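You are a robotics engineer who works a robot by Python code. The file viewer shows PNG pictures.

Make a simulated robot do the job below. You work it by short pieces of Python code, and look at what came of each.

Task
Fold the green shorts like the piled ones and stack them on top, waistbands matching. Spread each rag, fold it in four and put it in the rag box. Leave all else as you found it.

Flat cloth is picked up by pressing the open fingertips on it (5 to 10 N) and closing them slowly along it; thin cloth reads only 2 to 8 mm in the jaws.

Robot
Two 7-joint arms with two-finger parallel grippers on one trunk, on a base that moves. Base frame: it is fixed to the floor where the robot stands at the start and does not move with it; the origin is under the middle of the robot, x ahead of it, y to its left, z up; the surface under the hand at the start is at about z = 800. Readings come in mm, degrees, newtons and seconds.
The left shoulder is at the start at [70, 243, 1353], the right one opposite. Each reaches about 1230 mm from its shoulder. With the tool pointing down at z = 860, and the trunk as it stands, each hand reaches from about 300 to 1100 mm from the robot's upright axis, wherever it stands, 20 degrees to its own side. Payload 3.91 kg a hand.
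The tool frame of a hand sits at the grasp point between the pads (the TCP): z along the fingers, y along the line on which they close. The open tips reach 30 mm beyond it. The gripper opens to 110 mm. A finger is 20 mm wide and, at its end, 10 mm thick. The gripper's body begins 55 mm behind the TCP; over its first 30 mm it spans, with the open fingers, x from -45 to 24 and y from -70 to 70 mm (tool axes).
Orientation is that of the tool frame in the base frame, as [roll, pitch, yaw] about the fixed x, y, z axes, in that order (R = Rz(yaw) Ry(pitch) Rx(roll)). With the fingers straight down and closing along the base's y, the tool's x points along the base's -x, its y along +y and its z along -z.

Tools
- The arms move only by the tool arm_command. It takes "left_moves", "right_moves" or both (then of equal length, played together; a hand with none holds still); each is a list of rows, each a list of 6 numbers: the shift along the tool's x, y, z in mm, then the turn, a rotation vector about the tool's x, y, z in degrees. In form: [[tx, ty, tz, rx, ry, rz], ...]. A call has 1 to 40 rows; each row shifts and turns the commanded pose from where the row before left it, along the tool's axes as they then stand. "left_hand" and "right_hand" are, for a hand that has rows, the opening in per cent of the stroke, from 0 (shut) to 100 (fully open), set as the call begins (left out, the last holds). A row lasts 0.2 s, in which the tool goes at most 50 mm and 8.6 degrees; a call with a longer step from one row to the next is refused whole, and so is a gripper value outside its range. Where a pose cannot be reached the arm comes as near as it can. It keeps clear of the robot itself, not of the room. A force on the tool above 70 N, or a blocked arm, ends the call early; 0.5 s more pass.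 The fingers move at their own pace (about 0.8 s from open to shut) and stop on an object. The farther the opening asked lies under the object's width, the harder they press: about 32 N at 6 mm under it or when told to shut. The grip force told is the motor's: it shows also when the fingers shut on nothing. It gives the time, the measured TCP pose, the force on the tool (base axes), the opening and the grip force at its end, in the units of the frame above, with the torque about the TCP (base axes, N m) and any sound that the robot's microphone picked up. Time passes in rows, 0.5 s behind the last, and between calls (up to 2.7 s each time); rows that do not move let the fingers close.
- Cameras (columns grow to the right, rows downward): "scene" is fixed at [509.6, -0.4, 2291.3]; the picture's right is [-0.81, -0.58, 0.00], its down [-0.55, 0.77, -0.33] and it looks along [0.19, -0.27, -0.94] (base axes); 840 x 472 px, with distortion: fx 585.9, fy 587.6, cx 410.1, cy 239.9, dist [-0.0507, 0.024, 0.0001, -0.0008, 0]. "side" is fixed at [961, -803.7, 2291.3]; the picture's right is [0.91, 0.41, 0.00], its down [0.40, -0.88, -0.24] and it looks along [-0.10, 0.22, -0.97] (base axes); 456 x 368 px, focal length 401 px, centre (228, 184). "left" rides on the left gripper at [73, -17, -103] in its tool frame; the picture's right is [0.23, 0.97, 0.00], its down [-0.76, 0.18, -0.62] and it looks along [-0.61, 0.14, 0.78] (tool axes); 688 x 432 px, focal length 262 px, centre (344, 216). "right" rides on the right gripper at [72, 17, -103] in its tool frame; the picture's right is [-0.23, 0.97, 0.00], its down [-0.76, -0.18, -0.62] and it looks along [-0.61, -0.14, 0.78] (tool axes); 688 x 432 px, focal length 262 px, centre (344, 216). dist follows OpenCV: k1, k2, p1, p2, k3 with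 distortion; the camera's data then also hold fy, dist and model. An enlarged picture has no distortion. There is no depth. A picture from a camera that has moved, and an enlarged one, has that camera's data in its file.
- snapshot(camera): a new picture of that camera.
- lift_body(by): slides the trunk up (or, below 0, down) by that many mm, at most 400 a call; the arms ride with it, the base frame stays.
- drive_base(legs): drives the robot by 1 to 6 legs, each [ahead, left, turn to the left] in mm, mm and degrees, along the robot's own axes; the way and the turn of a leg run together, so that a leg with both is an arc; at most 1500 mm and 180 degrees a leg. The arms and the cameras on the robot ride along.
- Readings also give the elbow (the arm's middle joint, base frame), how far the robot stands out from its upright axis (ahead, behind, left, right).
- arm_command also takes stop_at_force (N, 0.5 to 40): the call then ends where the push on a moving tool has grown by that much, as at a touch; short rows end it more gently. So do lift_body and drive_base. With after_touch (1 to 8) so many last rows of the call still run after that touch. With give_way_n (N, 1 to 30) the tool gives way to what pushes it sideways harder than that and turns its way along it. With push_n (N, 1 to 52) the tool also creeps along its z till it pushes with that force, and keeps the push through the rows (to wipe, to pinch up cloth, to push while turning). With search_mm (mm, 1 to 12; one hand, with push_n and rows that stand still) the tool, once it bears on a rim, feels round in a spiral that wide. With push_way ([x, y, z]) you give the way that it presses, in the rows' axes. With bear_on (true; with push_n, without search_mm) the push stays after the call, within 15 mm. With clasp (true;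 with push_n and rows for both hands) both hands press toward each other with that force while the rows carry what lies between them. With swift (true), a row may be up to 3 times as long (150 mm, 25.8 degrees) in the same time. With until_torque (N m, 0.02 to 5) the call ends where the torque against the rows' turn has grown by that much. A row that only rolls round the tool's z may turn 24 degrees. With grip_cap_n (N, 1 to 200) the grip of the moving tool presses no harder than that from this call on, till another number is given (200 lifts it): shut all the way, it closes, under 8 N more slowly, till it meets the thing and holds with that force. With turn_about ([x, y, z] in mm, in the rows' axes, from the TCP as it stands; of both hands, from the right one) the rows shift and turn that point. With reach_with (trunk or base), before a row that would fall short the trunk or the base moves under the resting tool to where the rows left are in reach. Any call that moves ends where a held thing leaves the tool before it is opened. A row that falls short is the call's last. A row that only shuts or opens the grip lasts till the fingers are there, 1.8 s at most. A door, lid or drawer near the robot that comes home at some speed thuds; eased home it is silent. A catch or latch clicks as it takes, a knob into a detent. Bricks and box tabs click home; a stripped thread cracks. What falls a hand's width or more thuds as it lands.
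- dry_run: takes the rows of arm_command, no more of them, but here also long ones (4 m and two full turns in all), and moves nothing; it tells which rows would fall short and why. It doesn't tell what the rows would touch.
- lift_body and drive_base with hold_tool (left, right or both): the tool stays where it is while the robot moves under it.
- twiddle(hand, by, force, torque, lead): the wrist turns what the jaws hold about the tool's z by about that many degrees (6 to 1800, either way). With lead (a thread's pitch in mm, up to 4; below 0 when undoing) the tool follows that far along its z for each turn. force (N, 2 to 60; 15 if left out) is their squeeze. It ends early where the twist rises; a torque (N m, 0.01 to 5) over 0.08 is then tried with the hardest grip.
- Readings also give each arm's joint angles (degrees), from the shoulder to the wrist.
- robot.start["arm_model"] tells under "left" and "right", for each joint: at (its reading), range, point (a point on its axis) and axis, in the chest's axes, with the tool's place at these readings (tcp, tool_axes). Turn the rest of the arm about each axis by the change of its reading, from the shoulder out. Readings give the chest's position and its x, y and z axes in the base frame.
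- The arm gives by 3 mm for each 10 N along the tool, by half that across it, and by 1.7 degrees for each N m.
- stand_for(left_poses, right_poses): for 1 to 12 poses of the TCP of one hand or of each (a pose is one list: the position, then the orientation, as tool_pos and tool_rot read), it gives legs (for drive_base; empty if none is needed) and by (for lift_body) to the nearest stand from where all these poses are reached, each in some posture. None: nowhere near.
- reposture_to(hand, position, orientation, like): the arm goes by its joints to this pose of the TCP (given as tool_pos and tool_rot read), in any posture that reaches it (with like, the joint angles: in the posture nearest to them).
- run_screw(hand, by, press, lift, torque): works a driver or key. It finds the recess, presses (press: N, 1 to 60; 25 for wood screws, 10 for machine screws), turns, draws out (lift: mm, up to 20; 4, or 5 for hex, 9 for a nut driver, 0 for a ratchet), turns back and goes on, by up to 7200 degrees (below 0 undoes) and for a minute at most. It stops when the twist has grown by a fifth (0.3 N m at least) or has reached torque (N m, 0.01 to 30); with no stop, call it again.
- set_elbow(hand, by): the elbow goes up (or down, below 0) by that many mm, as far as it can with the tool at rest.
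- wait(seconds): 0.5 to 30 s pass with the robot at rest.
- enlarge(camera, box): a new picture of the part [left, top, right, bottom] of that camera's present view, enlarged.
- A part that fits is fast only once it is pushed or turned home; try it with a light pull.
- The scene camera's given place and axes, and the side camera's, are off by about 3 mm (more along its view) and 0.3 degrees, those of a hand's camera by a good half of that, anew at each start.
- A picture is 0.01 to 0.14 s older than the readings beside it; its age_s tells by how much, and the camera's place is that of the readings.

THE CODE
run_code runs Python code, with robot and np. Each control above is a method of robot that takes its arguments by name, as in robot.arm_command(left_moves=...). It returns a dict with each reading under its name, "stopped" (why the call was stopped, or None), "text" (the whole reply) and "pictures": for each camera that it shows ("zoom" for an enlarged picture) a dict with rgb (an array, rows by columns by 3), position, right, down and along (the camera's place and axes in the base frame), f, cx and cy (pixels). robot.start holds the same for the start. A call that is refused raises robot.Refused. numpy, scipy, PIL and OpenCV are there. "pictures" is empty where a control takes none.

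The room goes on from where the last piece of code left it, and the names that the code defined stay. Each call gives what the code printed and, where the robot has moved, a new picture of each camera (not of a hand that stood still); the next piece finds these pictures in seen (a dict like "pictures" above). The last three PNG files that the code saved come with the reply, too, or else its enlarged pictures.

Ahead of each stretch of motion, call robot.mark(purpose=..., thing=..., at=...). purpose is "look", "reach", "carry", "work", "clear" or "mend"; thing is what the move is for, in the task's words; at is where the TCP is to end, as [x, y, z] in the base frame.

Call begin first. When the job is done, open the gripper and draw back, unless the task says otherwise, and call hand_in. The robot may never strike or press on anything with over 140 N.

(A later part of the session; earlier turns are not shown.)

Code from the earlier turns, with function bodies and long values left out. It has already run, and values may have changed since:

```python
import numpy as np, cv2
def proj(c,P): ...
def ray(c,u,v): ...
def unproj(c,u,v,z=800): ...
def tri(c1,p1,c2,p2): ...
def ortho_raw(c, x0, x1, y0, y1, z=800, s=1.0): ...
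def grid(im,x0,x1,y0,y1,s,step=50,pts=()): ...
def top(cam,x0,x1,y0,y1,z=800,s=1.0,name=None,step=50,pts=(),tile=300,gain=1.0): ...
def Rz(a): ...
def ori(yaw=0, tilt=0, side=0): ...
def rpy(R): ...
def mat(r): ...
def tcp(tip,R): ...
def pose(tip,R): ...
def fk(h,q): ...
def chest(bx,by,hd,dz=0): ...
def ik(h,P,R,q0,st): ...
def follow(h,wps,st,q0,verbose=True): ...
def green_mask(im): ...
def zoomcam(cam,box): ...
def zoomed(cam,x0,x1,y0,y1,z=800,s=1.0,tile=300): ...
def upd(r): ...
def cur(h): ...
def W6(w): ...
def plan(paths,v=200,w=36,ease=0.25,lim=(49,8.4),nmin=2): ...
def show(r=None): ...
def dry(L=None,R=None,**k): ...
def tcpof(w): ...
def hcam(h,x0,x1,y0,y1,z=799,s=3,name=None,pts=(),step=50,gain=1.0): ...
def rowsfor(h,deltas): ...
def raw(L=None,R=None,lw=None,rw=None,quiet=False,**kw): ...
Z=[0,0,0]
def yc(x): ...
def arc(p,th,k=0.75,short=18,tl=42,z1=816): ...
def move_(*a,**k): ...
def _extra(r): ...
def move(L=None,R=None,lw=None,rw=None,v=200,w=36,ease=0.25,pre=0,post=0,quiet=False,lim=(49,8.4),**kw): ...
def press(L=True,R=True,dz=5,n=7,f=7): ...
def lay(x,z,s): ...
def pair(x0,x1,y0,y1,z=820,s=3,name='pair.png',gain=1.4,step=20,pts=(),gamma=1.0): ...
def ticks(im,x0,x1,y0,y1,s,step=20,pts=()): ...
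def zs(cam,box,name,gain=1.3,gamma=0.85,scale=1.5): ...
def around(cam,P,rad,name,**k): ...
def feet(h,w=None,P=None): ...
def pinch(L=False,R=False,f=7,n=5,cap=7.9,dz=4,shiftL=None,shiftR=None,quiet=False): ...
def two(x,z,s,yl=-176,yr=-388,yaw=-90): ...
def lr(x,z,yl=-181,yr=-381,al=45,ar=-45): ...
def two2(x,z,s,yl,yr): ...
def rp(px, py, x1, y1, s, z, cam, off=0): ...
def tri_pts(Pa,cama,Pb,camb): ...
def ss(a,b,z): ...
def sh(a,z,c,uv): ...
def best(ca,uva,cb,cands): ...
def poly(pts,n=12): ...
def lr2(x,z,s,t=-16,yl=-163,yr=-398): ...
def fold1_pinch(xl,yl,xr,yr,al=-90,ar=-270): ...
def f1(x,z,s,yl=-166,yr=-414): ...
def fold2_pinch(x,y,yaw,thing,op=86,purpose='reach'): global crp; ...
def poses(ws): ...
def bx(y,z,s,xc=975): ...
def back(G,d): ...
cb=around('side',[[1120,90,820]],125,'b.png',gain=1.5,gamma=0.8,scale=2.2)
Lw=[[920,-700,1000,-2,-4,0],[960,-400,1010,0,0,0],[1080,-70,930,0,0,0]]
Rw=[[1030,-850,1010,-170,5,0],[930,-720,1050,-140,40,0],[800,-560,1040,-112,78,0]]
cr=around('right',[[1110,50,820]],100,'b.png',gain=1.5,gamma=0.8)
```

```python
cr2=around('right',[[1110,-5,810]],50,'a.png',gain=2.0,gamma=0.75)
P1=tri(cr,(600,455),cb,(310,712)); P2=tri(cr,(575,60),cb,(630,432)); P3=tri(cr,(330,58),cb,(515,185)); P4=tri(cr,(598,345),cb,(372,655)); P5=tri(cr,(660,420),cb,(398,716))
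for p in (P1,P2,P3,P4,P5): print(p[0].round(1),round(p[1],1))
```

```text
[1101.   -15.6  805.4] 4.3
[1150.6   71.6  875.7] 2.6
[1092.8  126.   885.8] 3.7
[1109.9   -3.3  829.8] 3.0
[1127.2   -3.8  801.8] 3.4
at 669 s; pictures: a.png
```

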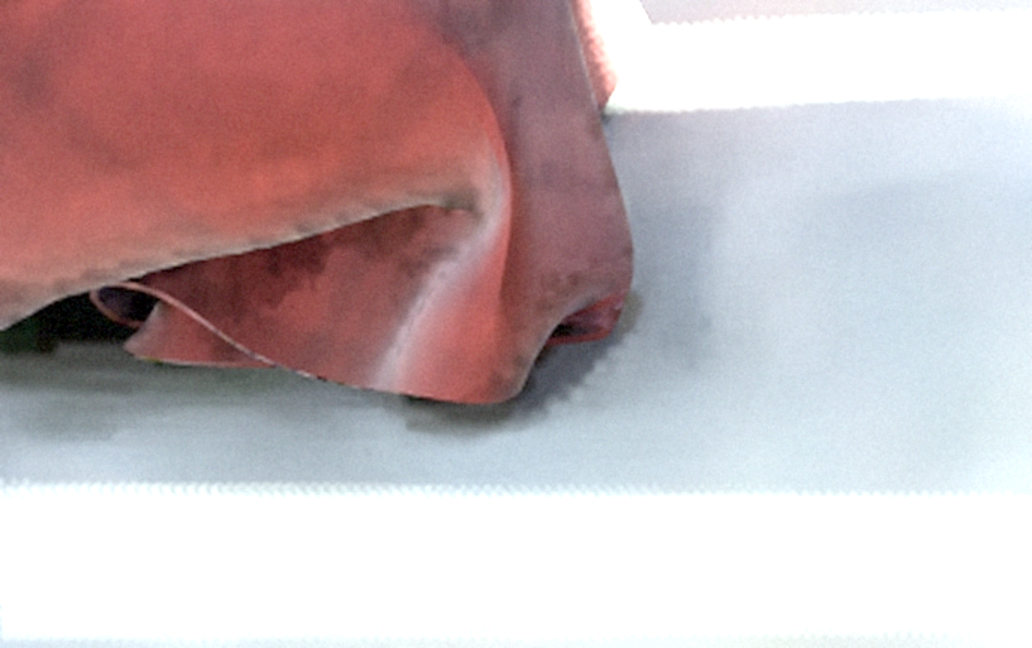

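```python
Lw=[[1098,-45,885,-55,0,0],[1104,-22,840,-88,0,0],[1104,-5,810,-90,0,0]]
up=[[1100,-15,900,-90,0,0],[1040,-110,1060,-90,0,0],[930,-250,1150,-90,0,0],[860,-320,1165,-90,0,0]]
dry(L=Lw+up)
robot.mark(purpose='reach',thing='red rag (hem lobe)',at=tcpof(Lw[-1]))
move(L=Lw,lw=52,v=120,w=40,quiet=True)
pinch(L=True,f=6,quiet=True)
raw(L=[Z]*2,lw=0,grip_cap_n=30)
robot.mark(purpose='work',thing='red rag (lift it to hang)',at=tcpof(up[-1]))
move(L=up[:1],v=120)
```

```text
31 every row is in reach
pressed [('left', np.float64(802.0), [0.2, -0.6, 6.4])]
left tip [1104.8   -5.2  802.3  -89.9    0.    -0.4] w 3.2 grip 6.6 F [1.1, -1.5, 7.7] q [ 62.  42. -74.  51.  76. -74. -82.] elb [614.0, 29.0, 1168.0]
right tip [ 800.3 -560.8 1041.7 -112.8   78.     1.2] w 28.2 grip 0.0 F [-0.8, 0.4, 3.3] q [  55.   55.  -82.  124. -124.    6.    5.] elb [502.0, -1210.0, 1166.0]
t 678.3 base [156.4, -545.6, -0.4] stopped None
OFF left [-1.2  0.2 -3.2  0.   0.1  0.4]
left tip [1098.8  -14.8  896.8  -90.     0.1    0.4] w 2.9 grip 5.8 F [0.6, -0.8, -0.5] q [ 67.  46. -73.  60.  76. -82. -77.] elb [602.0, 62.0, 1208.0]
right tip [ 800.4 -560.1 1041.7 -112.7   77.9    1.1] w 28.2 grip 0.1 F [-1.1, 0.5, 2.8] q [  55.   55.  -82.  124. -124.    6.    5.] elb [502.0, -1210.0, 1165.0]
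t 680.5 base [156.4, -545.6, -0.4] stopped None
at 681 s; pictures: scene, left, side
```

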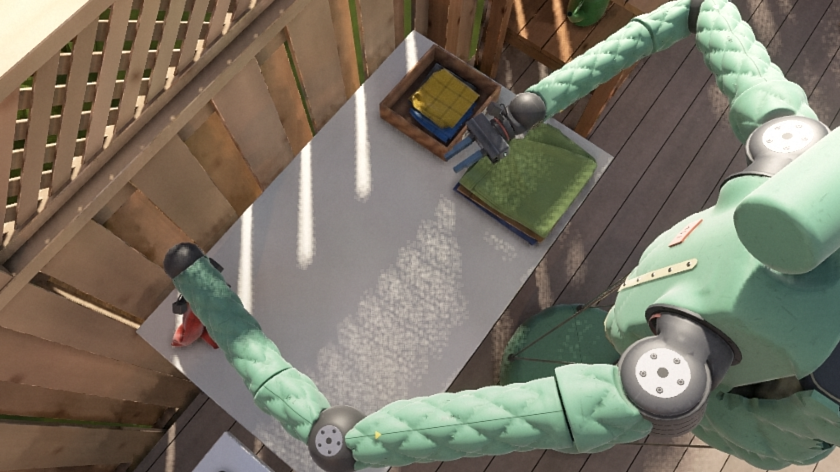

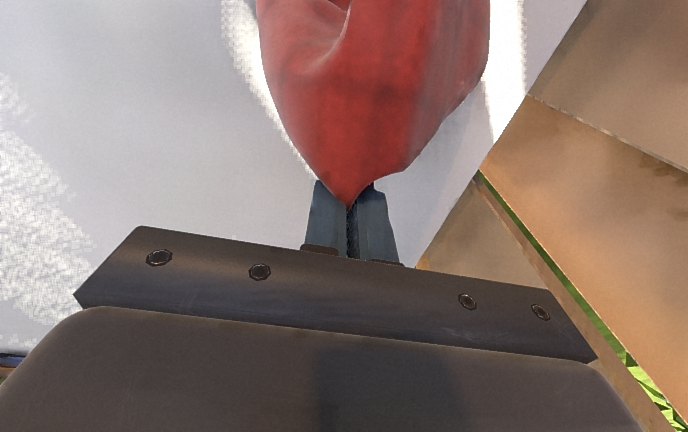

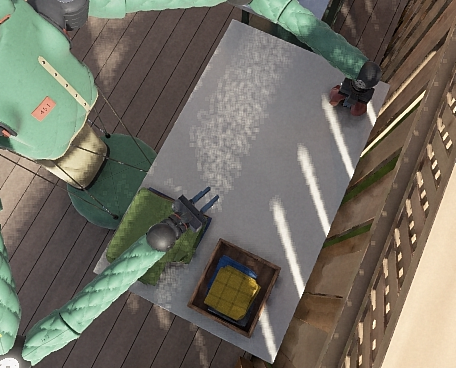

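```python
move(L=up[1:],v=190,post=4)
cr=zs('right',[270,0,430,200],'c.png',gain=1.6,gamma=0.8)
c1=around('scene',[[850,-330,1000],[850,-330,880]],100,'a.png',gain=1.3)
c2=around('side',[[850,-330,1000],[850,-330,880]],110,'b.png',gain=1.4)
```

```text
left tip [ 859.9 -319.2 1165.5  -90.    -0.2   -0. ] w 2.9 grip 5.6 F [0.2, -1.0, -0.8] q [  76.   51.  -68.  115.   86. -103.  -28.] elb [589.0, 96.0, 1281.0]
right tip [ 800.  -560.9 1041.5 -112.9   78.     1.2] w 28.2 grip 0.0 F [-0.7, 0.7, 3.1] q [  55.   55.  -82.  124. -124.    6.    5.] elb [502.0, -1210.0, 1166.0]
t 684.6 base [156.4, -545.6, -0.4] stopped None
at 686 s; pictures: scene, left, side, c.png, a.png, b.png
```

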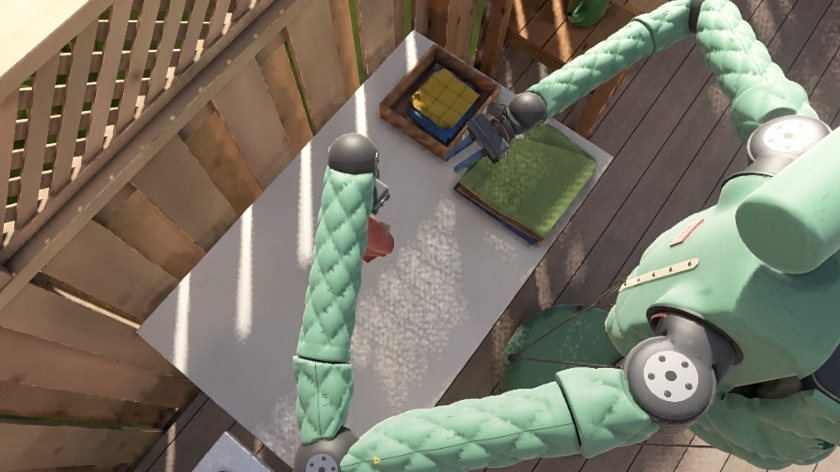

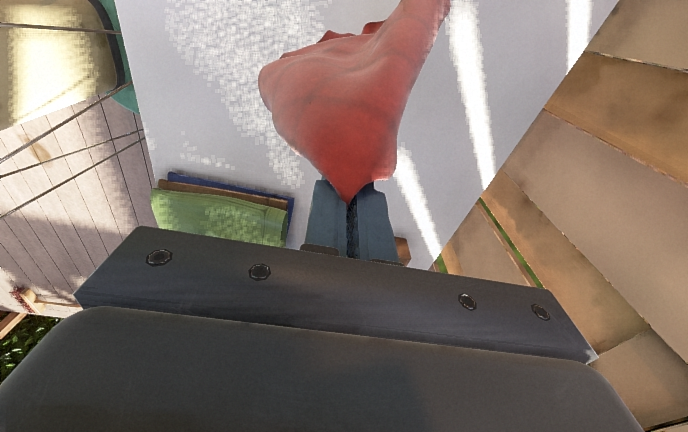

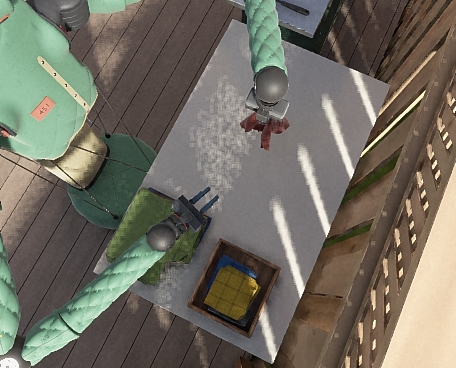

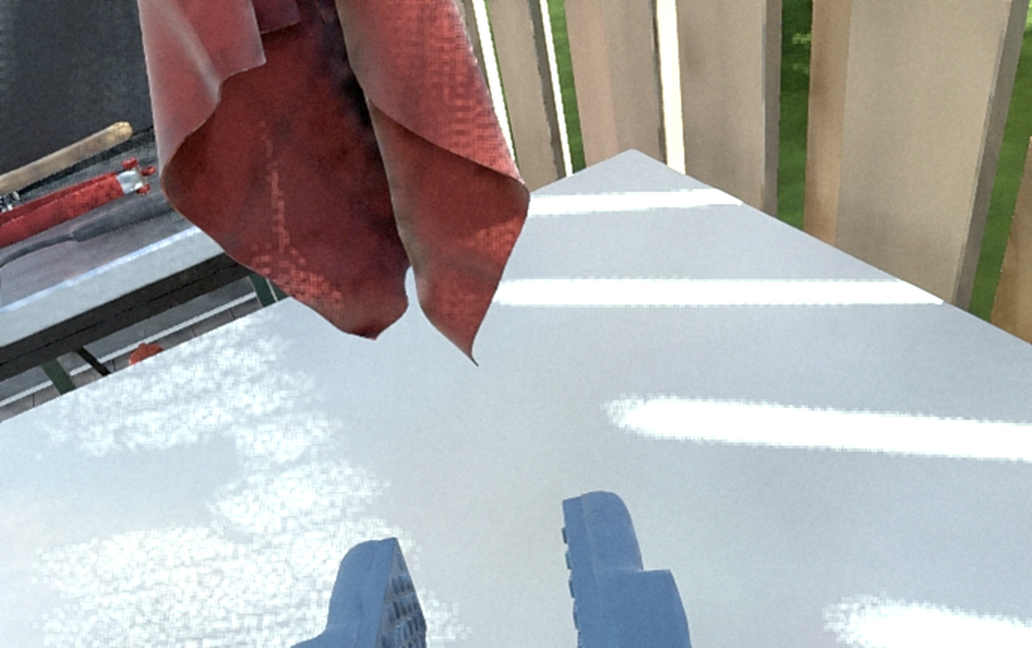

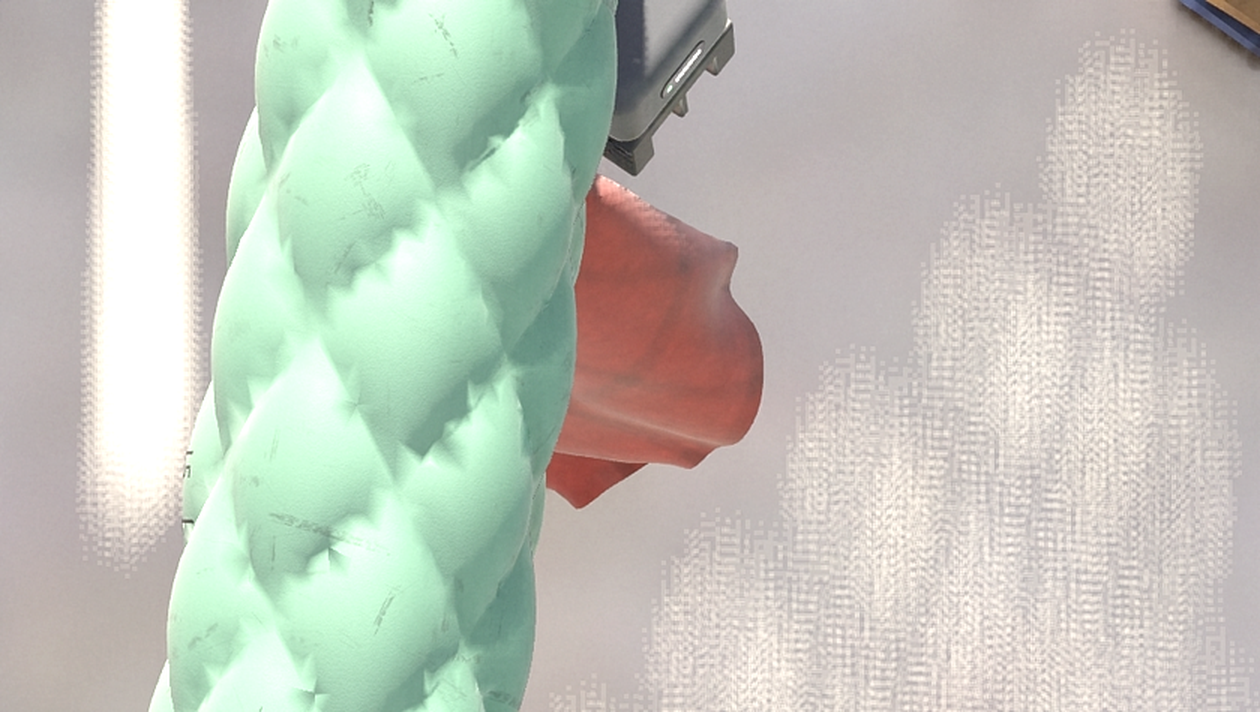

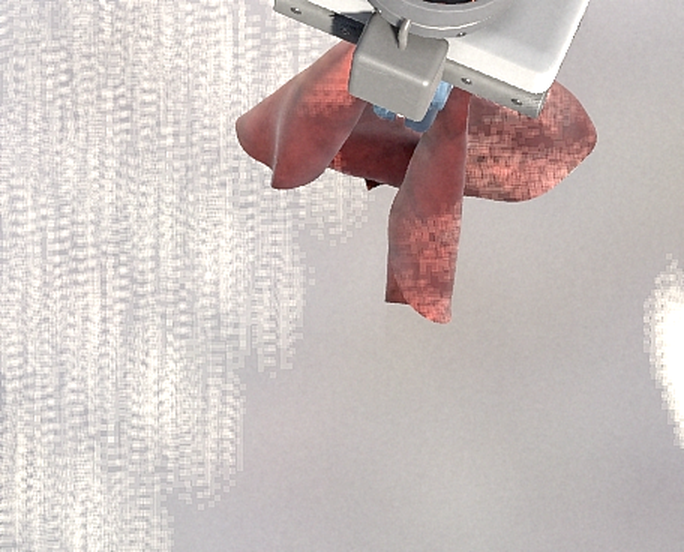

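```python
print('tip',tri(cr,(477,365),c2,(387,302)), tri(cr,(477,365),c2,(371,189)))
print('tip2',tri(cr,(375,338),c2,(371,189)), tri(cr,(375,338),c1,(579,508)), tri(c2,(371,189),c1,(579,508)))
print('knee',tri(cr,(528,190),c2,(450,321)))
for z in [880,900,920,940,960,980]: 
    p=unproj(cr,477,365,z); print(z,p.round(0),proj(c2,p)[0].round(0),proj(c1,p)[0].round(0))
cl=robot.snapshot(camera='left')['pictures']['left']
cr2=zs('right',[305,55,375,125],'a.png',gain=1.8,gamma=0.75)
c22=around('side',[[880,-350,960]],60,'b.png',gain=1.6,gamma=0.8)
```

```text
tip (array([ 874.06, -326.81,  946.62]), np.float64(2.1728465822660534)) (array([ 863.69, -281.33,  931.52]), np.float64(44.33999127990659))
tip2 (array([ 843.44, -279.12,  954.34]), np.float64(4.015086288134129)) (array([ 838.38, -275.44,  952.39]), np.float64(7.552947787202393)) (array([ 840.9 , -275.97,  939.55]), np.float64(7.412964029475635))
knee (array([ 907.33, -345.64, 1012.71]), np.float64(4.890501288912113))
880 [ 908. -206.  880.] [527. 166.] [313. 603.]
900 [ 897. -242.  900.] [486. 204.] [392. 525.]
920 [ 887. -278.  920.] [444. 244.] [471. 445.]
940 [ 877. -314.  940.] [399. 284.] [553. 364.]
960 [ 866. -350.  960.] [354. 327.] [635. 282.]
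980 [ 856. -386.  980.] [306. 371.] [719. 198.]
at 687 s; pictures: a.png, b.png
```

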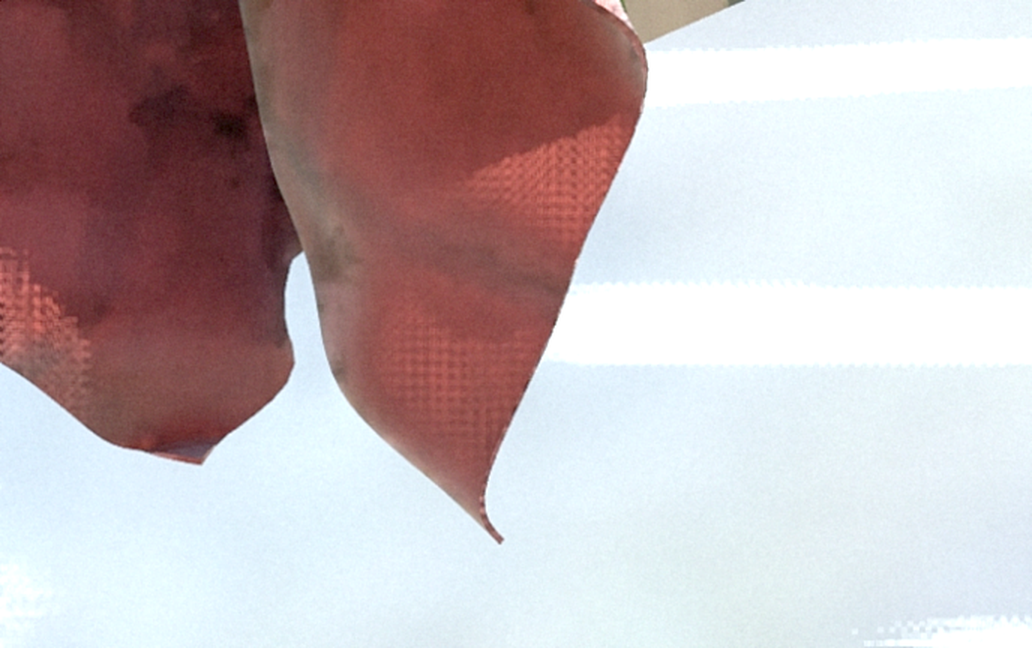

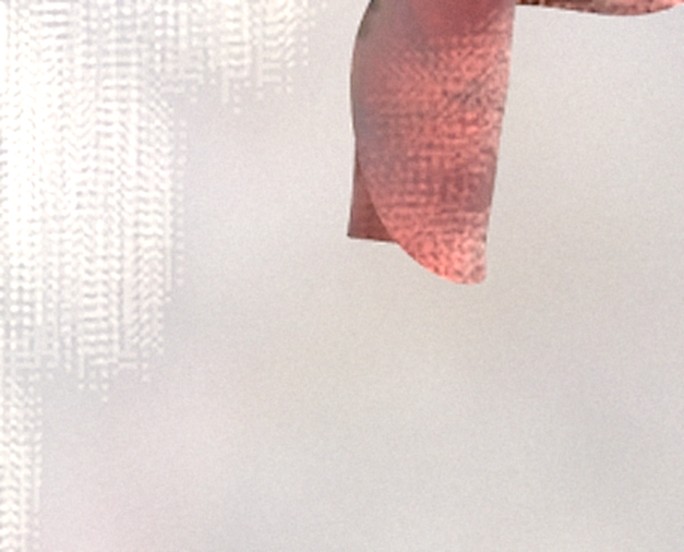

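```python
C,e=tri(cr2,(501,543),c22,(348,236)); print(C,e)
h1=poly([(348,236),(400,242),(450,260),(485,280)],30); h2=poly([(348,236),(352,195),(356,160),(360,120),(362,60)],30)
for q in [(484,505),(495,460),(525,385),(570,280)]: print('hem1',q,best(cr2,q,c22,h1))
for q in [(470,505),(430,470),(385,435),(345,392)]: print('hem2',q,best(cr2,q,c22,h2))
print(cr2['position'],cr2['f'])
```

```text
[ 873.69 -328.36  945.82] 1.9636058540573358
hem1 (484, 505) (array([ 873.1, -330.6,  953.6]), 4.2, (np.float64(348.0), np.float64(236.0)))
hem1 (495, 460) (array([ 874.6, -333.8,  961.5]), 2.1, (np.float64(348.0), np.float64(236.0)))
hem1 (525, 385) (array([ 879.9, -336.9,  972.1]), 0.1, (np.float64(365.0), np.float64(238.0)))
hem1 (570, 280) (array([ 889.8, -338.7,  984.3]), 0.1, (np.float64(408.0), np.float64(245.0)))
hem2 (470, 505) (array([ 871.6, -320.5,  949.9]), 0.0, (np.float64(352.0), np.float64(193.0)))
hem2 (430, 470) (array([ 869. , -312.3,  953.7]), 0.1, (np.float64(357.0), np.float64(151.0)))
hem2 (385, 435) (array([ 865.7, -303.7,  957.7]), 0.1, (np.float64(360.0), np.float64(106.0)))
hem2 (345, 392) (array([ 863. , -297.5,  963.8]), 0.0, (np.float64(362.0), np.float64(68.0)))
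[ 773.3 -674.8 1140.2] 2422.8
at 687 s; pictures: none, as the robot has not moved
```

```python
G=np.array([870.5,-308.5,962,-80,78,0.])
Rw=[list(back(G,150)+[-12,0,12,-8,0,0]),list(back(G,60))]
dry(R=Rw+[list(G)])
robot.mark(purpose='reach',thing='corner of the red rag',at=tcpof(G))
move(R=Rw,rw=27,v=170,post=1)
cr=around('right',[[874,-328,946],[880,-337,975]],40,'c.png',gain=1.6,gamma=0.8)
c22=around('side',[[880,-350,960]],60,'b.png',gain=1.6,gamma=0.8)
print(proj(cr,[C,list(G[:3])])[0])
```

```text
9 every row is in reach
left tip [ 860.  -318.3 1164.9  -90.    -0.3   -0. ] w 2.9 grip 6.0 F [0.5, -1.0, -0.7] q [  76.   51.  -68.  116.   86. -103.  -27.] elb [590.0, 96.0, 1281.0]
right tip [ 880.8 -366.6  974.9  -79.9   78.1   -0.3] w 28.2 grip 0.1 F [-0.1, 0.6, 3.2] q [  91.   19. -129.   91. -142.  -37.   38.] elb [744.0, -938.0, 1339.0]
t 689.8 base [156.4, -545.6, -0.4] stopped None
[[518.29 383.89]
 [493.86 239.39]]
at 691 s; pictures: scene, right, side, c.png, b.png
```

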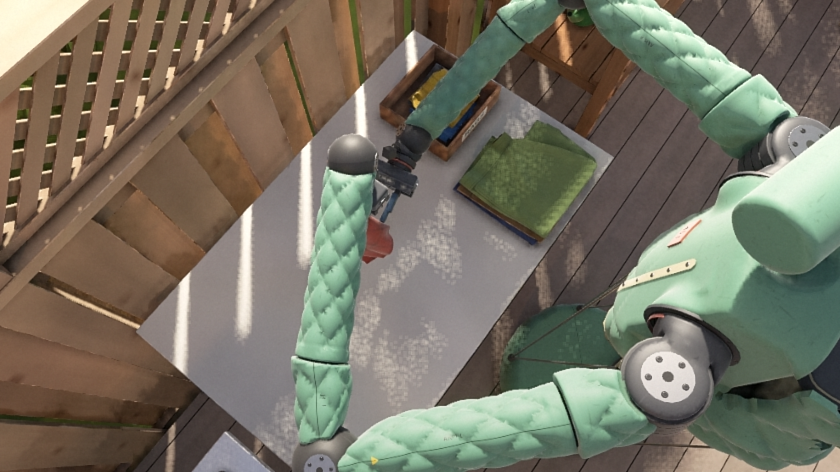

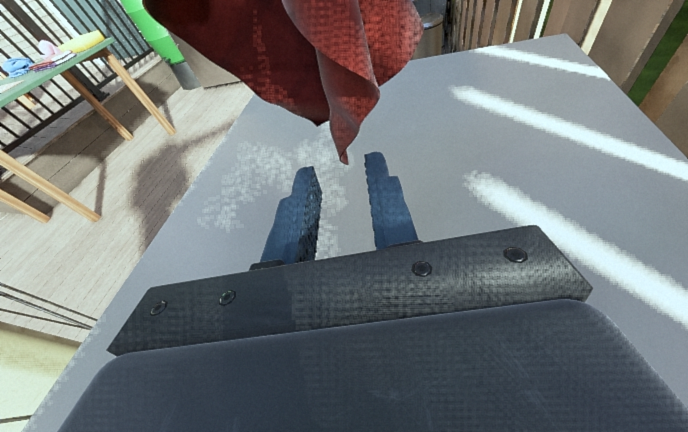

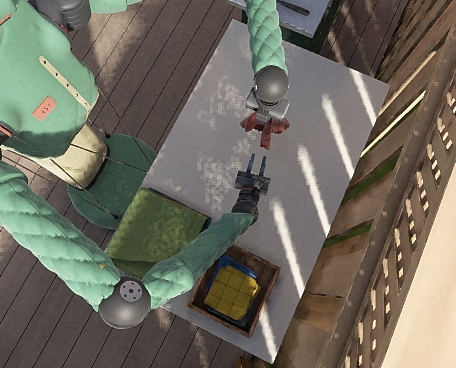

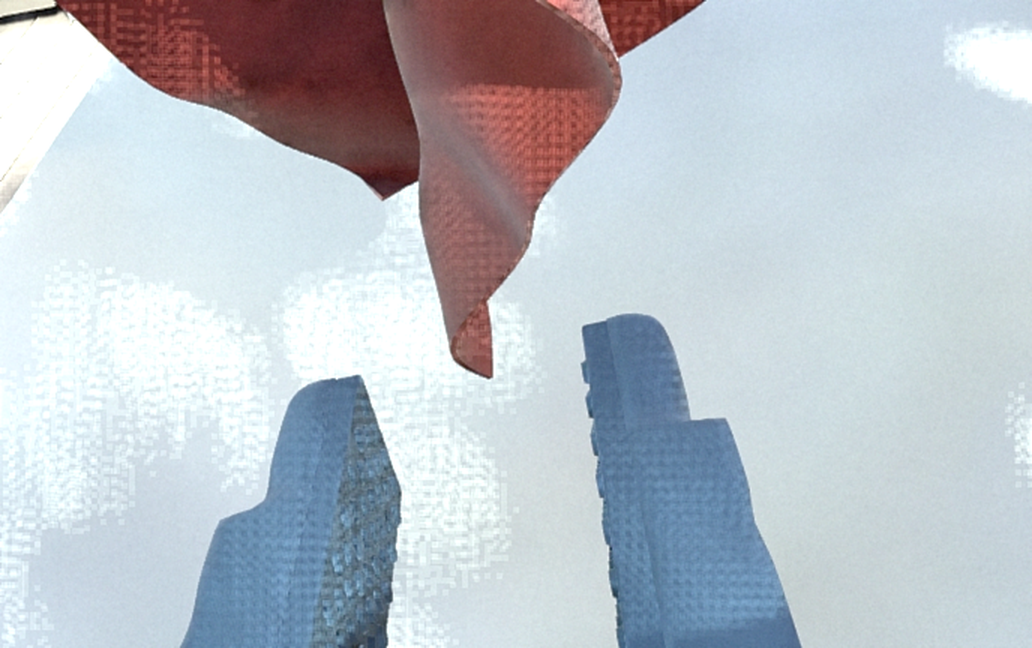

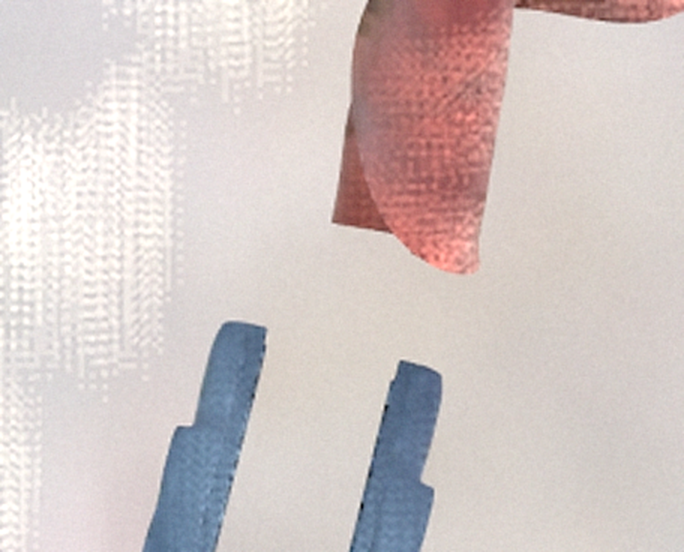

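```python
a=tri(cr,(491,377),c22,(332,222)); b=tri(cr,(453,355),c22,(332,222)); print(a,b)
print(tri(cr,(491,377),cr2,(501,543)))
h1=poly([(332,222),(388,233),(440,250),(478,272)],30)
for q in [(465,320),(490,298),(528,240),(580,145)]: print('hem1',q,best(cr,q,c22,h1))
h2=poly([(332,222),(342,165),(352,105),(358,60)],30)
for q in [(445,320),(432,260),(420,205)]: print('sil',q,best(cr,q,c22,h2))
```

```text
(array([ 869.7 , -328.14,  947.91]), np.float64(0.9819635201133039)) (array([ 868.29, -332.66,  958.06]), np.float64(5.598111477556524))
(array([ 870.84, -332.56,  949.91]), np.float64(2.542834004006495))
hem1 (465, 320) (array([ 870.6, -334.4,  965.4]), 1.7, (np.float64(332.0), np.float64(222.0)))
hem1 (490, 298) (array([ 874.8, -334.6,  969. ]), 0.2, (np.float64(347.0), np.float64(225.0)))
hem1 (528, 240) (array([ 883.2, -336.7,  979.8]), 0.0, (np.float64(382.0), np.float64(232.0)))
hem1 (580, 145) (array([ 893.9, -341.2,  995.9]), 0.1, (np.float64(426.0), np.float64(245.0)))
sil (445, 320) (array([ 869.2, -335.1,  966.9]), 4.6, (np.float64(332.0), np.float64(220.0)))
sil (432, 260) (array([ 870.8, -339.7,  980.9]), 3.1, (np.float64(332.0), np.float64(220.0)))
sil (420, 205) (array([ 872.1, -343.3,  992. ]), 1.8, (np.float64(332.0), np.float64(220.0)))
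at 691 s; pictures: none, as the robot has not moved
```

```python
G=np.array([867.5,-309,963.5,-80,78,0.])
move(R=[list(G)],v=90,quiet=True)
raw(R=[Z]*2,rw=0,grip_cap_n=30)
cr=zs('right',[280,100,420,240],'c.png',gain=1.5)
```

```text
left tip [ 860.1 -318.  1164.8  -90.    -0.3   -0. ] w 2.9 grip 5.9 F [0.8, -0.8, -0.7] q [  76.   51.  -68.  116.   86. -103.  -27.] elb [590.0, 95.0, 1281.0]
right tip [ 867.5 -309.1  963.6  -80.1   78.     0. ] w 0.0 grip 25.1 F [-0.3, 0.6, 3.2] q [  88.   15. -126.   89. -140.  -34.   37.] elb [753.0, -898.0, 1318.0]
t 693.8 base [156.4, -545.6, -0.4] stopped None
at 694 s; pictures: scene, right, side, c.png
```

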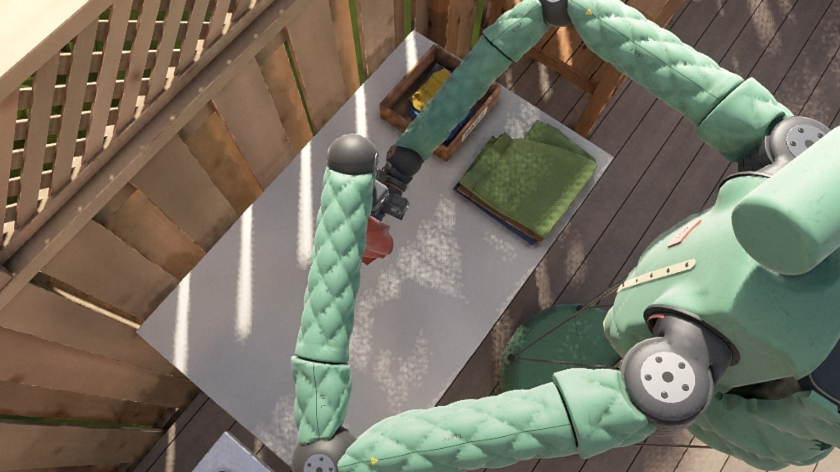

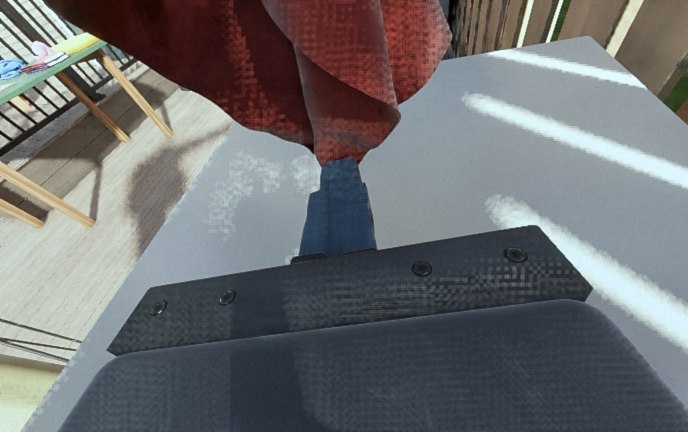

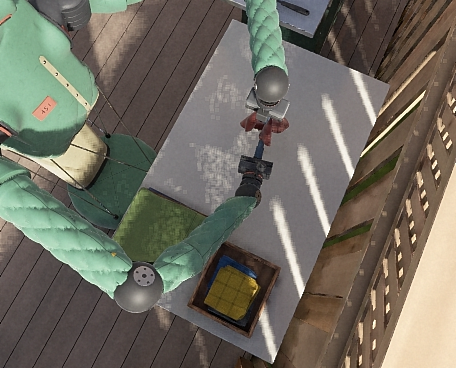

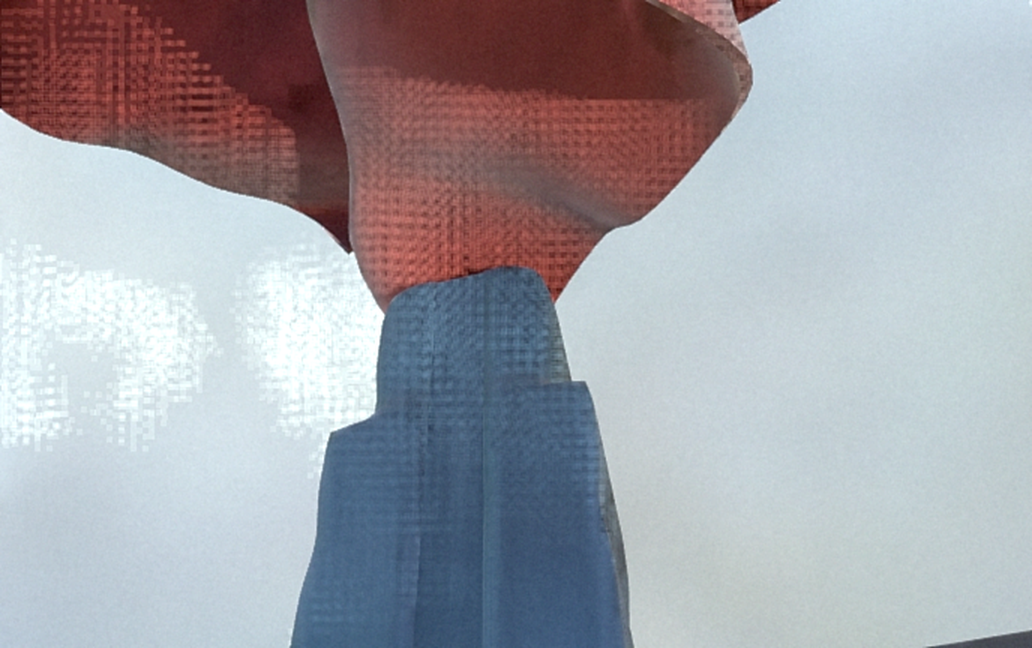

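```python
g=back(G,50)+[0,0,-10,0,0,0]
robot.mark(purpose='mend',thing='corner of the red rag',at=tcpof(g))
move(R=[list(g)],rw=36,v=100,post=3)
cr=around('right',[[874,-328,946],[880,-337,975]],40,'c.png',gain=1.6,gamma=0.8)
c22=around('side',[[880,-350,960]],60,'b.png',gain=1.6,gamma=0.8)
```

```text
left tip [ 860.2 -317.7 1164.7  -89.9   -0.3   -0. ] w 2.9 grip 5.4 F [0.5, -1.0, -0.7] q [  76.   51.  -68.  116.   86. -103.  -27.] elb [589.0, 96.0, 1282.1]
right tip [ 876.  -356.7  963.7  -80.3   78.     0.3] w 35.8 grip 0.1 F [-0.2, 0.5, 3.3] q [  89.   18. -128.   90. -142.  -36.   38.] elb [745.0, -932.0, 1328.0]
t 695.2 base [156.4, -545.6, -0.4] stopped None
at 696 s; pictures: scene, right, side, c.png, b.png
```

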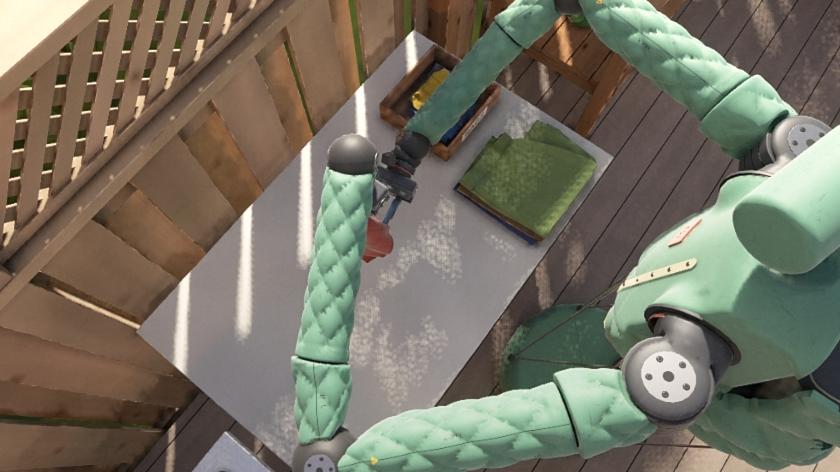

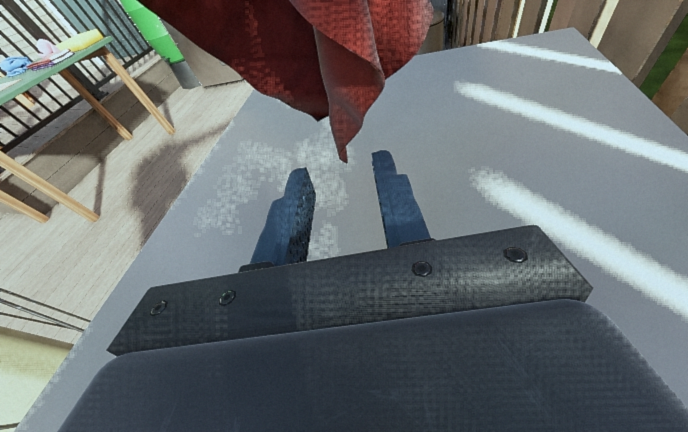

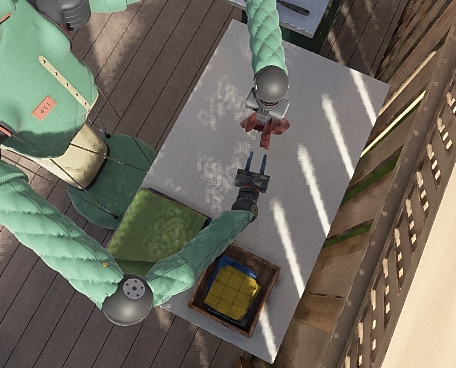

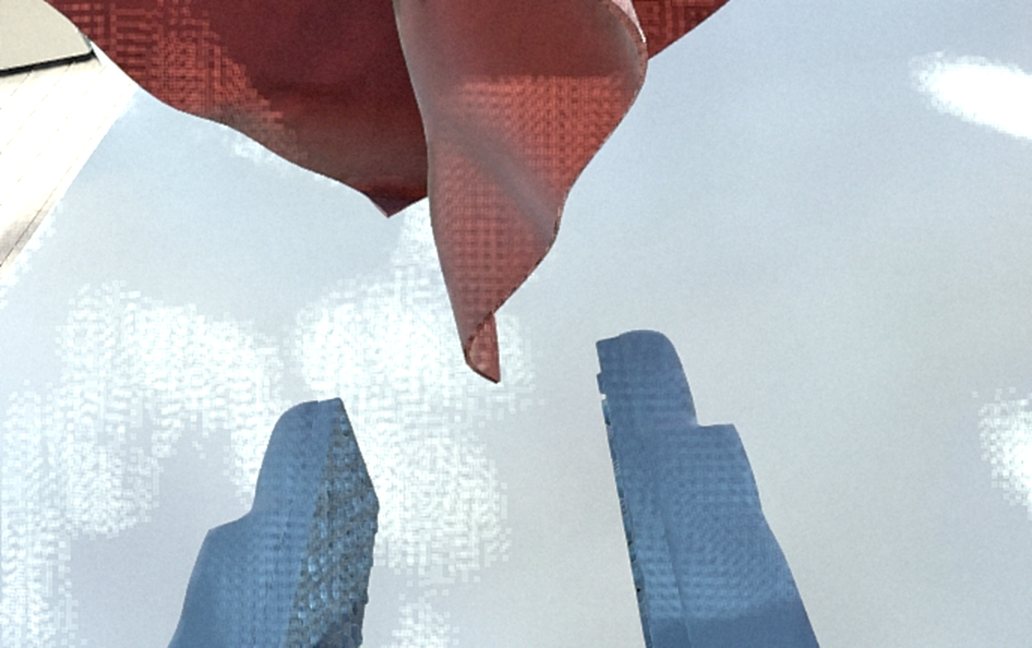

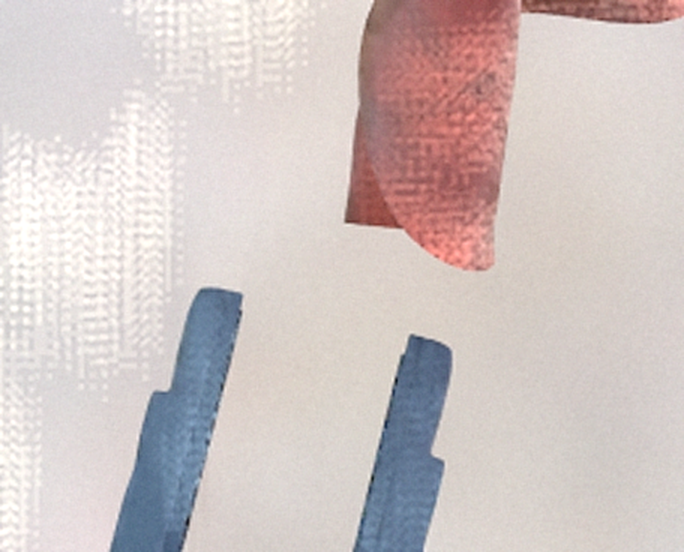

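```python
def tri2(c1,p1,c2,p2):
    d1=ray(c1,*p1); d2=ray(c2,*p2)
    t=np.linalg.lstsq(np.stack([d1,-d2],1),c2['position']-c1['position'],rcond=None)[0]
    a=c1['position']+t[0]*d1; b=c2['position']+t[1]*d2
    return a.round(1),(b-a).round(1)
p=cur('right'); R_=ori(*p[3:])
print('FK',(p[:3]+R_@[10,-17.9,0]).round(1),(p[:3]+R_@[10,17.9,0]).round(1))
print(tri2(cr,(342,398),c22,(242,293)),tri2(cr,(597,342),c22,(410,335)))
print('tip',tri2(cr,(499,381),c22,(345,222)),'bend',tri2(cr,(465,357),c22,(345,222)))
h1=poly([(345,222),(403,227),(450,245),(490,268)],30)
for q in [(478,328),(500,305),(550,250),(575,180)]: print('hem1',q,best(cr,q,c22,h1))
cl=robot.snapshot(camera='left')['pictures']['left']
cs=around('scene',[[870,-330,950]],70,'a.png',gain=1.4)
print(proj(cs,[[870,-330,948]])[0])
```

```text
FK [ 858.  -357.8  973.5] [ 893.3 -351.5  973.4]
(array([ 857.8, -362.5,  975.1]), array([2.8, 1.7, 0.4])) (array([ 893.2, -354.8,  974.2]), array([4.7, 0.8, 0. ]))
tip (array([ 870. , -327.2,  946.2]), array([2.8, 1. , 0.1])) bend (array([ 866.9, -332.4,  956.4]), array([6.5, 2.5, 0.5]))
hem1 (478, 328) (array([ 872.2, -332.4,  962.5]), 3.3, (np.float64(345.0), np.float64(222.0)))
hem1 (500, 305) (array([ 875.2, -332.6,  966.1]), 0.1, (np.float64(351.0), np.float64(222.0)))
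hem1 (550, 250) (array([ 884.9, -332.5,  974.8]), 0.1, (np.float64(395.0), np.float64(226.0)))
hem1 (575, 180) (array([ 891. , -336.3,  987.6]), 0.1, (np.float64(419.0), np.float64(233.0)))
[[646.31 387.72]]
at 697 s; pictures: a.png
```

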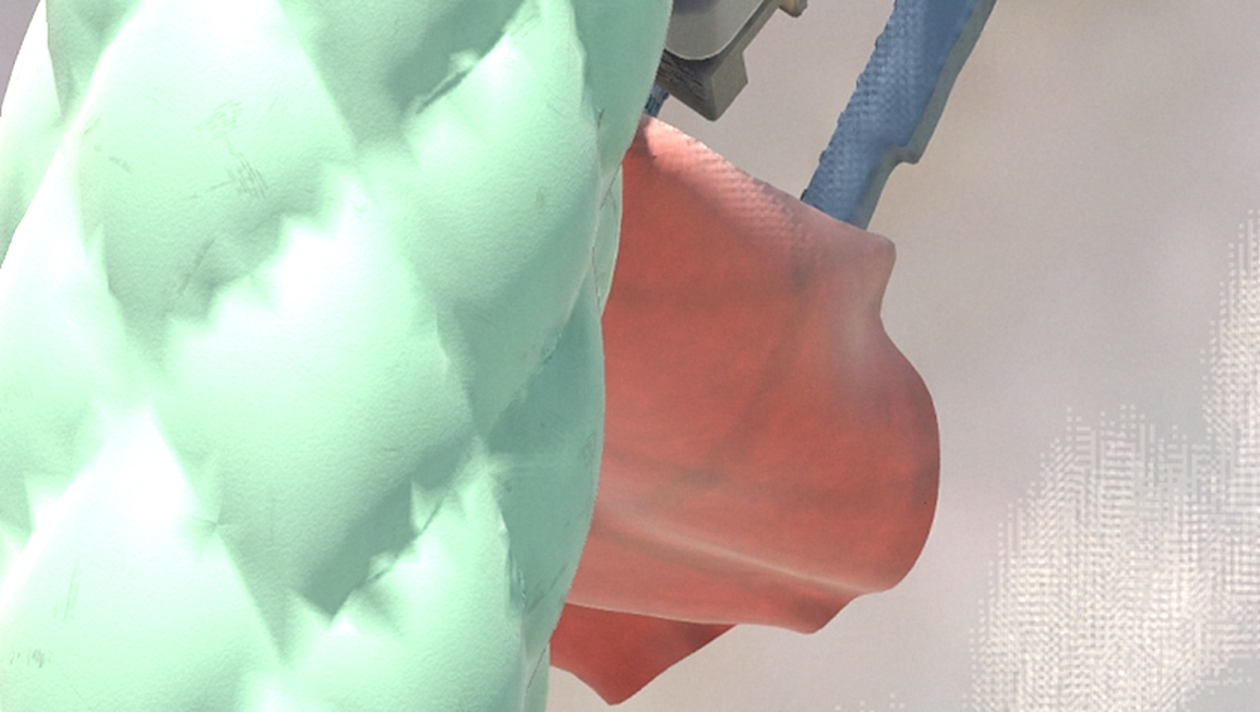

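```python
G=np.array([867.5,-300,959.5,-82,85,0.])
robot.mark(purpose='reach',thing='corner of the red rag',at=tcpof(G))
move(R=[list(back(G,40)),list(G)],rw=42,v=70,post=1,quiet=True)
cr=zs('right',[280,100,420,240],'c.png',gain=1.5)
c22=around('side',[[880,-350,960]],60,'b.png',gain=1.6,gamma=0.8)
show()
```

```text
left tip [ 860.2 -318.5 1164.8  -90.    -0.3   -0. ] w 2.9 grip 5.5 F [0.3, -0.7, -0.7] q [  76.   51.  -68.  116.   86. -103.  -27.] elb [590.0, 95.0, 1282.0]
right tip [ 867.8 -300.6  959.7  -80.    85.    -1.7] w 41.9 grip 0.1 F [-0.2, 0.7, 3.4] q [  82.   16. -122.   87. -138.  -36.   33.] elb [745.0, -907.0, 1271.0]
t 698.7 base [156.4, -545.6, -0.4] stopped None
at 700 s; pictures: scene, right, side, c.png, b.png
```

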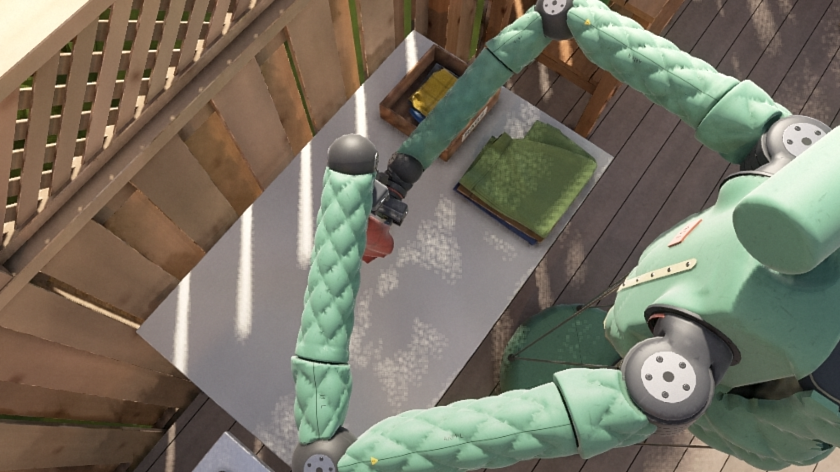

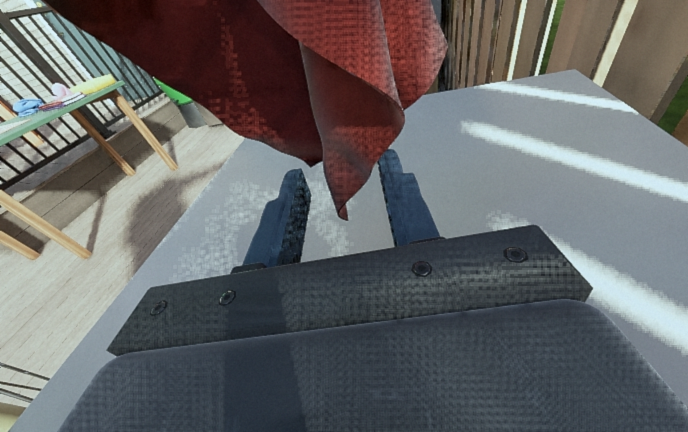

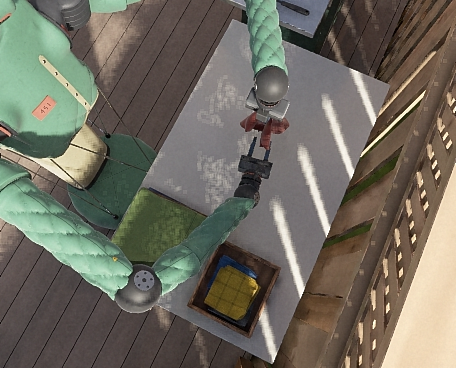

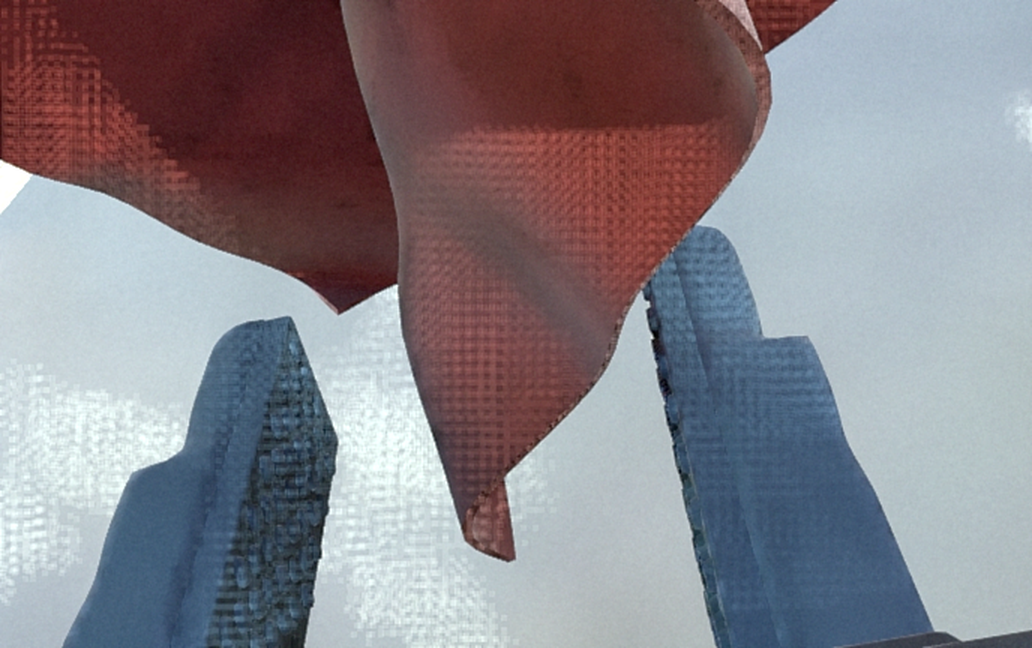

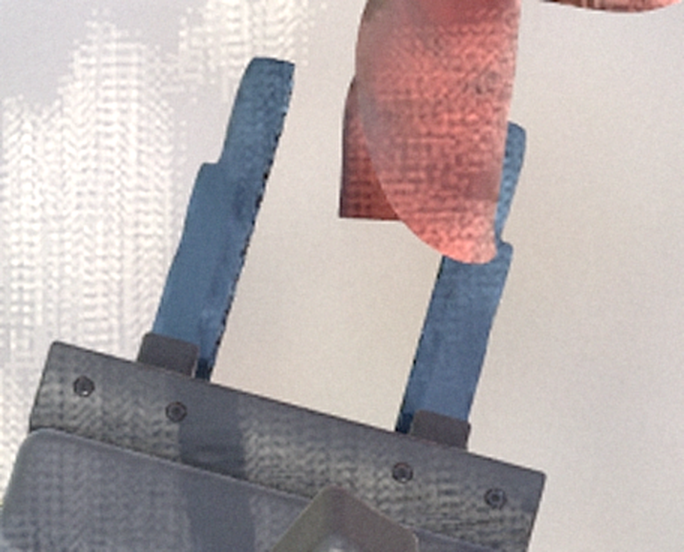

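```python
raw(R=[Z]*2,rw=0,grip_cap_n=30)
cr=zs('right',[280,100,420,240],'c.png',gain=1.5)
```

```text
left tip [ 860.1 -318.  1164.8  -90.    -0.3   -0. ] w 2.9 grip 5.3 F [0.4, -0.7, -0.7] q [  76.   51.  -68.  116.   86. -103.  -27.] elb [590.0, 95.0, 1282.0]
right tip [ 867.9 -300.1  959.6  -80.9   84.9   -0.8] w 1.9 grip 32.2 F [-0.3, 0.8, 3.1] q [  83.   16. -122.   87. -138.  -36.   33.] elb [746.0, -906.0, 1271.0]
t 701.4 base [156.4, -545.6, -0.4] stopped None
at 702 s; pictures: scene, right, side, c.png
```

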